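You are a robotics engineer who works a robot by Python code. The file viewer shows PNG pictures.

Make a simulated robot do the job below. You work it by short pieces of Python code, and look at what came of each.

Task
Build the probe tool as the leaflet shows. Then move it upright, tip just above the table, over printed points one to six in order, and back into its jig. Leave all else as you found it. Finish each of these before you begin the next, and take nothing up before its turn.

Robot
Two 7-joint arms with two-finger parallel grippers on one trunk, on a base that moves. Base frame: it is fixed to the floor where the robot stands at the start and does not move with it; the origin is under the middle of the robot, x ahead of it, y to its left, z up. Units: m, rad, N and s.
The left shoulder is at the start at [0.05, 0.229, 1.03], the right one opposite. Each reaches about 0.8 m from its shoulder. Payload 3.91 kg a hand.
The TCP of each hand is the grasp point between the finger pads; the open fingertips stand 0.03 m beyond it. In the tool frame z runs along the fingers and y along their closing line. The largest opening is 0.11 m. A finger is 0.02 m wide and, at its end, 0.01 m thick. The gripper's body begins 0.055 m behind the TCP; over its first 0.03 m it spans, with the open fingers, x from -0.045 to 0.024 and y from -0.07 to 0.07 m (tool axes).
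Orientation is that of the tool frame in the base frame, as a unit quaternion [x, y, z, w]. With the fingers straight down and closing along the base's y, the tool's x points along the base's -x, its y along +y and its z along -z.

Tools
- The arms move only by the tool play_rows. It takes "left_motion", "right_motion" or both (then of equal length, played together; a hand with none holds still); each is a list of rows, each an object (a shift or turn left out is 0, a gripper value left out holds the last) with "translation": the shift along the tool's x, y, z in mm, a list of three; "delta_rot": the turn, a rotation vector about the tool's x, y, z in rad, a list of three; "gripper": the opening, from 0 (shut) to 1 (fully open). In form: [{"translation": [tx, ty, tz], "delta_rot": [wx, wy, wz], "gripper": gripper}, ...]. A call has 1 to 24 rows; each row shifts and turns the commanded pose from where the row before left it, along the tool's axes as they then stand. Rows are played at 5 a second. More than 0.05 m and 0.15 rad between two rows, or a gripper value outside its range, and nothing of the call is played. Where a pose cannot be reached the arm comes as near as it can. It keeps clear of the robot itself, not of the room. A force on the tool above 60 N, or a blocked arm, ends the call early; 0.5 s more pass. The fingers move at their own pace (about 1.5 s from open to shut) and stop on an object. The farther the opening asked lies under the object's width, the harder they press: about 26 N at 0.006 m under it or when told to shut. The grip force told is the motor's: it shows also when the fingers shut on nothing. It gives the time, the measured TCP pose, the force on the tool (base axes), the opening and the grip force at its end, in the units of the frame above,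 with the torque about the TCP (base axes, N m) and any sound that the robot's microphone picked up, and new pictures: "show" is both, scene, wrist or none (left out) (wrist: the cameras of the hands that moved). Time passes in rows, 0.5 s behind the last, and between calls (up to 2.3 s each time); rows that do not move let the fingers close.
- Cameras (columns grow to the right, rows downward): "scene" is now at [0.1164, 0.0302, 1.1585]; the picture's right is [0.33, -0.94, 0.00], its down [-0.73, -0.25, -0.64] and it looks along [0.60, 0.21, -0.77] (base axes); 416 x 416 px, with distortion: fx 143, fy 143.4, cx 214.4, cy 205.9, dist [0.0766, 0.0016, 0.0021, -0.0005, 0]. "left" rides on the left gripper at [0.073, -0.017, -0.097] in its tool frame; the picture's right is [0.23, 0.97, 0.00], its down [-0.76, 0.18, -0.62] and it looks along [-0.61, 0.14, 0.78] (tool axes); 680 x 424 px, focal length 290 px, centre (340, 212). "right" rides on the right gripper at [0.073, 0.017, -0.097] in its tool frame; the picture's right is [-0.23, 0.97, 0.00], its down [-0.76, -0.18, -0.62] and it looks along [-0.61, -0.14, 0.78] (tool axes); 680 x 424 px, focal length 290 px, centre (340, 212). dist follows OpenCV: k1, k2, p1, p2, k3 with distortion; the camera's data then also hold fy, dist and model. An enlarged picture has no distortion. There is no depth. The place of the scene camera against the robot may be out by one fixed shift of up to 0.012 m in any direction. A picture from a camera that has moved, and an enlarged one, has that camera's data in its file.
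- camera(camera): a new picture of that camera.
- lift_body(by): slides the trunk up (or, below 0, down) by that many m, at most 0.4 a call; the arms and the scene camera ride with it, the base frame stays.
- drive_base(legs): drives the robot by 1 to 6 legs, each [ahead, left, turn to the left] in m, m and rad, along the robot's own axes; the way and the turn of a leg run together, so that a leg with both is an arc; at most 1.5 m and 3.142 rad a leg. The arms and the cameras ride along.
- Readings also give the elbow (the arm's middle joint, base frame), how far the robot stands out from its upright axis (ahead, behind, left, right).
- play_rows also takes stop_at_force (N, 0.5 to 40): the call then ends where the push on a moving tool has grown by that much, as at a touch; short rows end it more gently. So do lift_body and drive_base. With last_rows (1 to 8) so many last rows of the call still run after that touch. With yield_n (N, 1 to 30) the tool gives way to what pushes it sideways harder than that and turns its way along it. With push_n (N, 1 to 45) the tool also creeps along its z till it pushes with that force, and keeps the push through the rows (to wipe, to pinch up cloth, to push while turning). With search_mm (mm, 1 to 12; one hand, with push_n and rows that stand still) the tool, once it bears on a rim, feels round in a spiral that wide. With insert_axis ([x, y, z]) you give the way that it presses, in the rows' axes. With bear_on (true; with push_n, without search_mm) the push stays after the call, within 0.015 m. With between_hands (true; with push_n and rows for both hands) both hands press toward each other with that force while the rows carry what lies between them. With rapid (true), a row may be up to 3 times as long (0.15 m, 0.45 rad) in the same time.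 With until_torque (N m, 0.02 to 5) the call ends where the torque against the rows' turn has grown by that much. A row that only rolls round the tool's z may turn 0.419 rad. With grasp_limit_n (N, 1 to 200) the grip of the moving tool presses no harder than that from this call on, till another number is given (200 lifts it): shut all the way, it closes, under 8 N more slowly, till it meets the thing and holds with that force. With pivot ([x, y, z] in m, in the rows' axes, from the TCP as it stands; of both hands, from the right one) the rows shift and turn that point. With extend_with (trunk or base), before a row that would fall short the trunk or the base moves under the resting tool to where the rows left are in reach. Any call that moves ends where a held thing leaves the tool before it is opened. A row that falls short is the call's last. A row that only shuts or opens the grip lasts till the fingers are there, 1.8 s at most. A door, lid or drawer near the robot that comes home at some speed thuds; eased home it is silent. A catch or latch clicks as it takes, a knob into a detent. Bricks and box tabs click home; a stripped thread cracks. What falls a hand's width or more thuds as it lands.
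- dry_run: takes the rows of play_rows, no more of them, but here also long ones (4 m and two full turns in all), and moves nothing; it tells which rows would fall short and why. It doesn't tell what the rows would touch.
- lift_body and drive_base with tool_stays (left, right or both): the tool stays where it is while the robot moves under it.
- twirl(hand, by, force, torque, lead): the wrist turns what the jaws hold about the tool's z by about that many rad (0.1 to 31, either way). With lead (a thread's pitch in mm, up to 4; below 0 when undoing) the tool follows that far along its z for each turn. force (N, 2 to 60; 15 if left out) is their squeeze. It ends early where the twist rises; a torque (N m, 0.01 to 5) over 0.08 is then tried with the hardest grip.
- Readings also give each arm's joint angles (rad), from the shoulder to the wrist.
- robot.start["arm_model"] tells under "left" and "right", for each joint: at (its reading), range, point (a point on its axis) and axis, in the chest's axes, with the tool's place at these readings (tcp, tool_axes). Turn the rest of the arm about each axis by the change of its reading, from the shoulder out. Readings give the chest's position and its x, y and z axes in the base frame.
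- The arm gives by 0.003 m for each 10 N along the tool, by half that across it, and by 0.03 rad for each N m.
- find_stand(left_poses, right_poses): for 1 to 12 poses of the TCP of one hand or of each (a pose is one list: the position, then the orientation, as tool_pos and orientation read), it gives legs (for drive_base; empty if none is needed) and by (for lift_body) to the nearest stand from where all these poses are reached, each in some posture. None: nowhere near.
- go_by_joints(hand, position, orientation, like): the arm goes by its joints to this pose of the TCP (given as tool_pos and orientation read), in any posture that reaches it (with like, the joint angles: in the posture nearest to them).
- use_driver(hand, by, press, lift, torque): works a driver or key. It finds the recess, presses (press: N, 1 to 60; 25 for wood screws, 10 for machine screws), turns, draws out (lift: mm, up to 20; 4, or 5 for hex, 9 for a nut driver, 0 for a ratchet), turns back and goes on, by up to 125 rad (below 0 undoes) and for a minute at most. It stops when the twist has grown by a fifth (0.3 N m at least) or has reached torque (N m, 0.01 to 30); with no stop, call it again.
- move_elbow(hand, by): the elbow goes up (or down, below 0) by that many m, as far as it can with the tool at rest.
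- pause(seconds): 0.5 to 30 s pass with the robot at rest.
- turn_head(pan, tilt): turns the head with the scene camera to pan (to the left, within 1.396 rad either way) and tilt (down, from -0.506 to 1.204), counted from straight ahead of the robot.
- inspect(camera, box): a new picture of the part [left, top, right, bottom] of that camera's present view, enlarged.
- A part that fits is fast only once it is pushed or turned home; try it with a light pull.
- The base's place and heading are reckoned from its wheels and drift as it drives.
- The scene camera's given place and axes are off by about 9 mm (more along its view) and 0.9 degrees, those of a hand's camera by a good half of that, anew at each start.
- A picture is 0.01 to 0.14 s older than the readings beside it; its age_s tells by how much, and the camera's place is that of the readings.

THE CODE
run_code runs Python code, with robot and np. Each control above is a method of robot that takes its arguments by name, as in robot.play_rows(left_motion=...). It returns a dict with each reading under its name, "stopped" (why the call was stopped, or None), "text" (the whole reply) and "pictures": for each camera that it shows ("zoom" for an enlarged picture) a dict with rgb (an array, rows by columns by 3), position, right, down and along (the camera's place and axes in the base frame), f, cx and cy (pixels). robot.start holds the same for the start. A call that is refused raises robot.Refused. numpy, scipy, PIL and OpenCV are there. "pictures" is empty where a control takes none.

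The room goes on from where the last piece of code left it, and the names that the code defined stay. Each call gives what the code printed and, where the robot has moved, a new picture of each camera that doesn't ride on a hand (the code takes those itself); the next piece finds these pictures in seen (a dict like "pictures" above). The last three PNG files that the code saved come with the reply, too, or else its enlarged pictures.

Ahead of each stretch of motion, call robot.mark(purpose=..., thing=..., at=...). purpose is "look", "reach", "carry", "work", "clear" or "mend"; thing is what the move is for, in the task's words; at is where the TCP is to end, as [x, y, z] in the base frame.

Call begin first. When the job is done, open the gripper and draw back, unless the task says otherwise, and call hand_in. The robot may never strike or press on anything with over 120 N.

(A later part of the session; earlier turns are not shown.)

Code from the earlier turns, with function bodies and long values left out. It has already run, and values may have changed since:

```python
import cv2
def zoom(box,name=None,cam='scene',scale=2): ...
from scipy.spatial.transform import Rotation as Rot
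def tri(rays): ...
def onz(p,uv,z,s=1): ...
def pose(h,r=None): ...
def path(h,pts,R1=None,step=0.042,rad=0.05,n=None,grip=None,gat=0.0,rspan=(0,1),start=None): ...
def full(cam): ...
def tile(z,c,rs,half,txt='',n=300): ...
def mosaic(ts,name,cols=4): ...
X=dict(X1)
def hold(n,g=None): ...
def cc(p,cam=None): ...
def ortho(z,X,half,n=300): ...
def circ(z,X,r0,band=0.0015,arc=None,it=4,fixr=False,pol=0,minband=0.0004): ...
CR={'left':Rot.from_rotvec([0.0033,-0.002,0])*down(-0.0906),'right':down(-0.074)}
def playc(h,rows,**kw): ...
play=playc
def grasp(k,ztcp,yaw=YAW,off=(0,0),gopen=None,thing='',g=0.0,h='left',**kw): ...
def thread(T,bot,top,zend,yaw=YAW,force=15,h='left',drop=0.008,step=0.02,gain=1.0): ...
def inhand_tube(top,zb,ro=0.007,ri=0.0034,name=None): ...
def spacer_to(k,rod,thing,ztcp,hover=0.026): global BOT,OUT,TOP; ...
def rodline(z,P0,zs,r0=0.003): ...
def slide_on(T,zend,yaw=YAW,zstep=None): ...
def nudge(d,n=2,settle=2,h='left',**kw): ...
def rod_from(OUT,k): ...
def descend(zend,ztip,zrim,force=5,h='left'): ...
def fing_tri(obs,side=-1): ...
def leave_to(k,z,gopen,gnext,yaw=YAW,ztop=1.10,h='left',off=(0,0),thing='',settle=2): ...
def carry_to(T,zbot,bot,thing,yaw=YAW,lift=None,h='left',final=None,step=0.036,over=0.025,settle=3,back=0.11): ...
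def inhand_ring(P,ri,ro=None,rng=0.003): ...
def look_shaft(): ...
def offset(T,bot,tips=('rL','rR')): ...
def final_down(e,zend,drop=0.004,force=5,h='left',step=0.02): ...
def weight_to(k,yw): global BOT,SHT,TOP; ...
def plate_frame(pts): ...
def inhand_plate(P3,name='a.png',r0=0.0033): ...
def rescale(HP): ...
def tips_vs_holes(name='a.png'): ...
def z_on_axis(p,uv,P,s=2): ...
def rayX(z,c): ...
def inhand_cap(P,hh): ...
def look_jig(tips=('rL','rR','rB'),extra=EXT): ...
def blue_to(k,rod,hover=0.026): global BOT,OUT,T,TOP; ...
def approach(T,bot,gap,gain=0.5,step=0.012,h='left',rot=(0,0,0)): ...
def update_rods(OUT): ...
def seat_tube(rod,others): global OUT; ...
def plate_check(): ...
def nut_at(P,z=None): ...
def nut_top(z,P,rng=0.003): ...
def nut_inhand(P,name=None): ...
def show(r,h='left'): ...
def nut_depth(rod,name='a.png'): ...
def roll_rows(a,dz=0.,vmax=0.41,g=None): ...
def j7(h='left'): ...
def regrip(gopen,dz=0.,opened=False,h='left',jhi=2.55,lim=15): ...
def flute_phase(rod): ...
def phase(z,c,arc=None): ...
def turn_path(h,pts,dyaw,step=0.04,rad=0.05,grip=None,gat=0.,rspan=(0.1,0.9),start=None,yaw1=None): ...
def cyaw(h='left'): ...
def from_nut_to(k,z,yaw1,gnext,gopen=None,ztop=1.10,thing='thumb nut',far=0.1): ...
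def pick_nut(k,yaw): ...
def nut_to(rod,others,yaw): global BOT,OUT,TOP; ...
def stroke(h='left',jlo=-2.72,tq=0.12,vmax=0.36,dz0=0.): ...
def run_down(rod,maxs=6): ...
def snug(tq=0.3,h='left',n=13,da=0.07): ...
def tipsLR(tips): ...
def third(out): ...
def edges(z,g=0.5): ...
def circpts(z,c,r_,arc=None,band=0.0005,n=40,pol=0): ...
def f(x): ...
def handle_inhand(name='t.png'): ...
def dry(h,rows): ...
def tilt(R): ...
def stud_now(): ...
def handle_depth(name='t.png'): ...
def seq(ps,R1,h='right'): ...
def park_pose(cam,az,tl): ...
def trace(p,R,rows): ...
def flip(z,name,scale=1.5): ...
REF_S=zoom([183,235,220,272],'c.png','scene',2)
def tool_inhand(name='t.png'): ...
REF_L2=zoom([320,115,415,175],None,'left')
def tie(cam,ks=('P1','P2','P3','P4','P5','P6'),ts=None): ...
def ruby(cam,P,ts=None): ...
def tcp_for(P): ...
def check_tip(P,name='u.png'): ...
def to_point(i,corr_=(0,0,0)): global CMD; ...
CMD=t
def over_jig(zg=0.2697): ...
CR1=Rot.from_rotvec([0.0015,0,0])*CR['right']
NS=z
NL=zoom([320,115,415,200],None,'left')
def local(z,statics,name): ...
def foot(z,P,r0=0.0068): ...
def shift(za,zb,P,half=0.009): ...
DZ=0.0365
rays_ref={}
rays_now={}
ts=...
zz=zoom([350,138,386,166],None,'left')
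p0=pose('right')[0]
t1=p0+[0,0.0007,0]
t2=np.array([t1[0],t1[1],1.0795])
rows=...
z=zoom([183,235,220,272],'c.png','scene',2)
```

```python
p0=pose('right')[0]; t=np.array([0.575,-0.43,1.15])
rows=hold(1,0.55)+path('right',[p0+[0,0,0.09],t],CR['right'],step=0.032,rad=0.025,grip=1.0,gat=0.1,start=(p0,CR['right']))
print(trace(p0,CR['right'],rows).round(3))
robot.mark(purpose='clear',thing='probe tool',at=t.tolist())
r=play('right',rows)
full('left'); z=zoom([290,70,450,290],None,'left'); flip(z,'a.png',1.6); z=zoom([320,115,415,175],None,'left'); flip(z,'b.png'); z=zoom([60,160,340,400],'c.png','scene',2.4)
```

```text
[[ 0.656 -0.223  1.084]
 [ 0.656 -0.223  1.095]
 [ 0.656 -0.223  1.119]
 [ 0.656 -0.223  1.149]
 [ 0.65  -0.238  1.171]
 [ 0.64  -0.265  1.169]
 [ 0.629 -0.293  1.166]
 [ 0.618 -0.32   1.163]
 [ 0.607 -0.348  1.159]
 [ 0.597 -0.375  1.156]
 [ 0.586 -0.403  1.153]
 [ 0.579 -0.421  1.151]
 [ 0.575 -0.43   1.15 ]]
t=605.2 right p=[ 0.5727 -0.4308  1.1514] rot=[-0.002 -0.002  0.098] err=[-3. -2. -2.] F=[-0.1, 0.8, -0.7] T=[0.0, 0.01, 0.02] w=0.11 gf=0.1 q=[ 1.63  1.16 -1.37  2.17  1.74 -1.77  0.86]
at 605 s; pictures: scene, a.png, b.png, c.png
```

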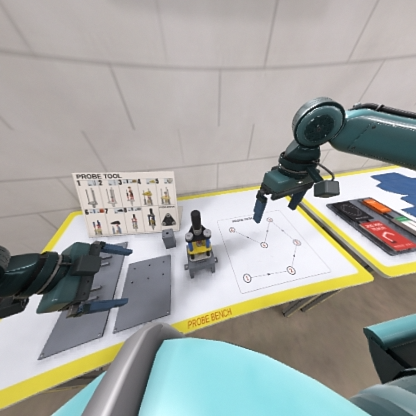

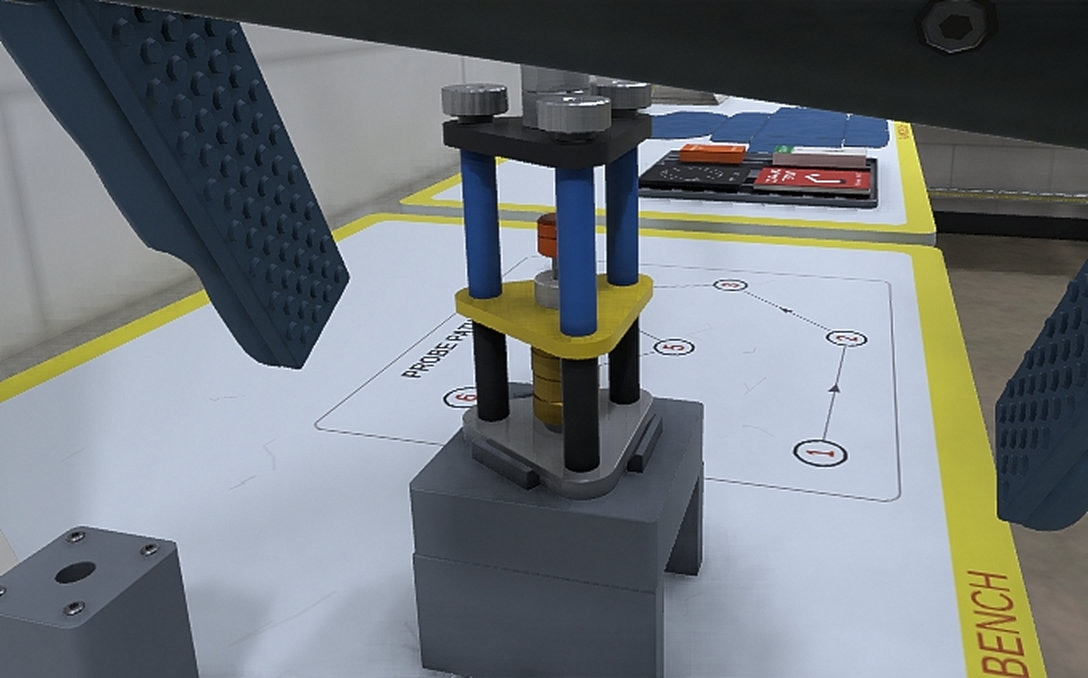

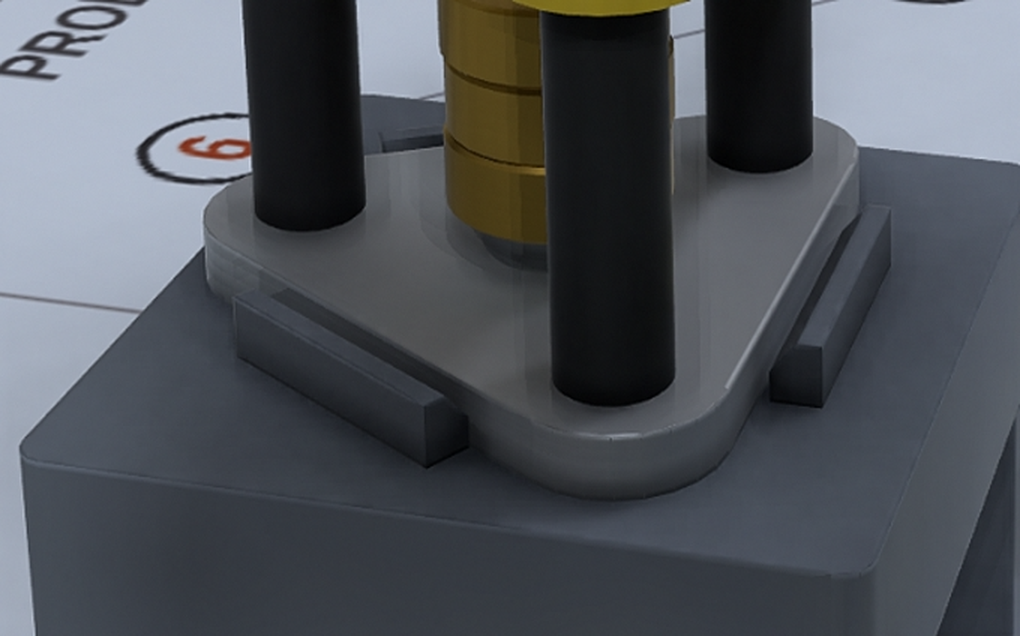

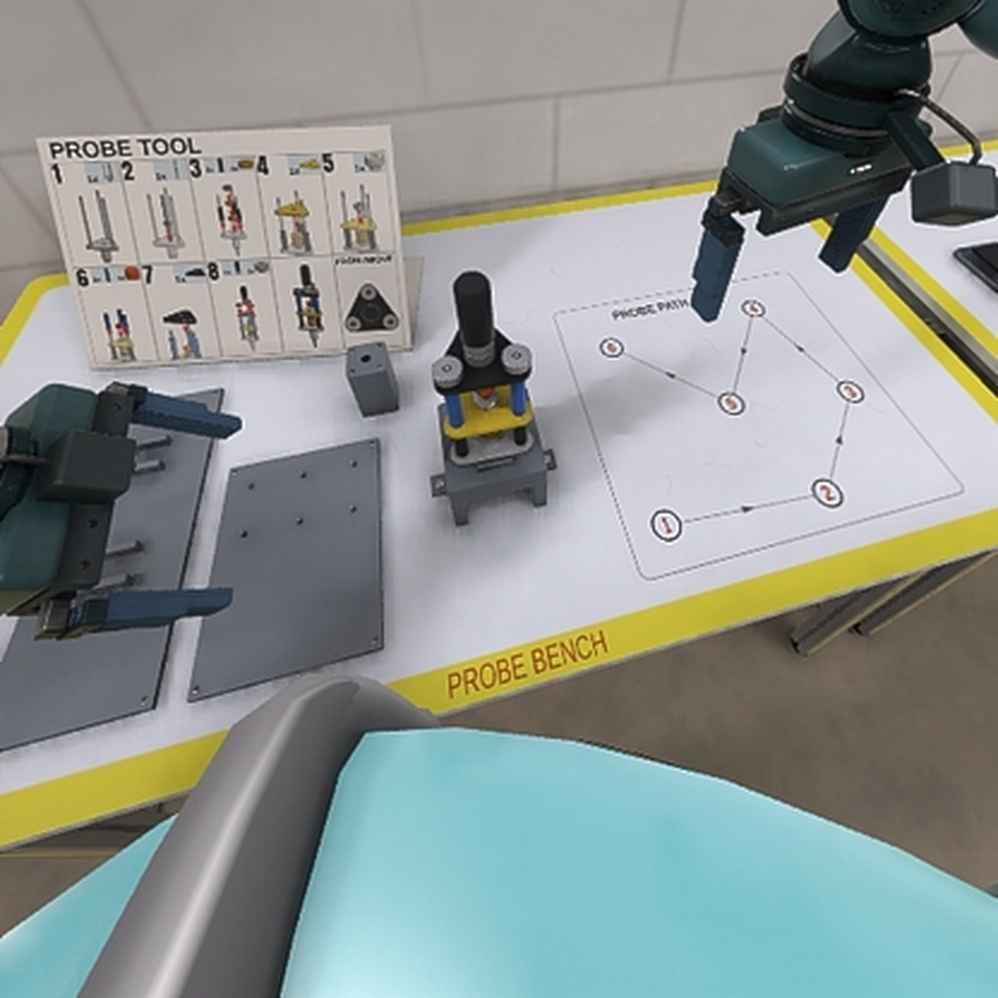

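Request:
hand_in()

```text
Handed in.
```

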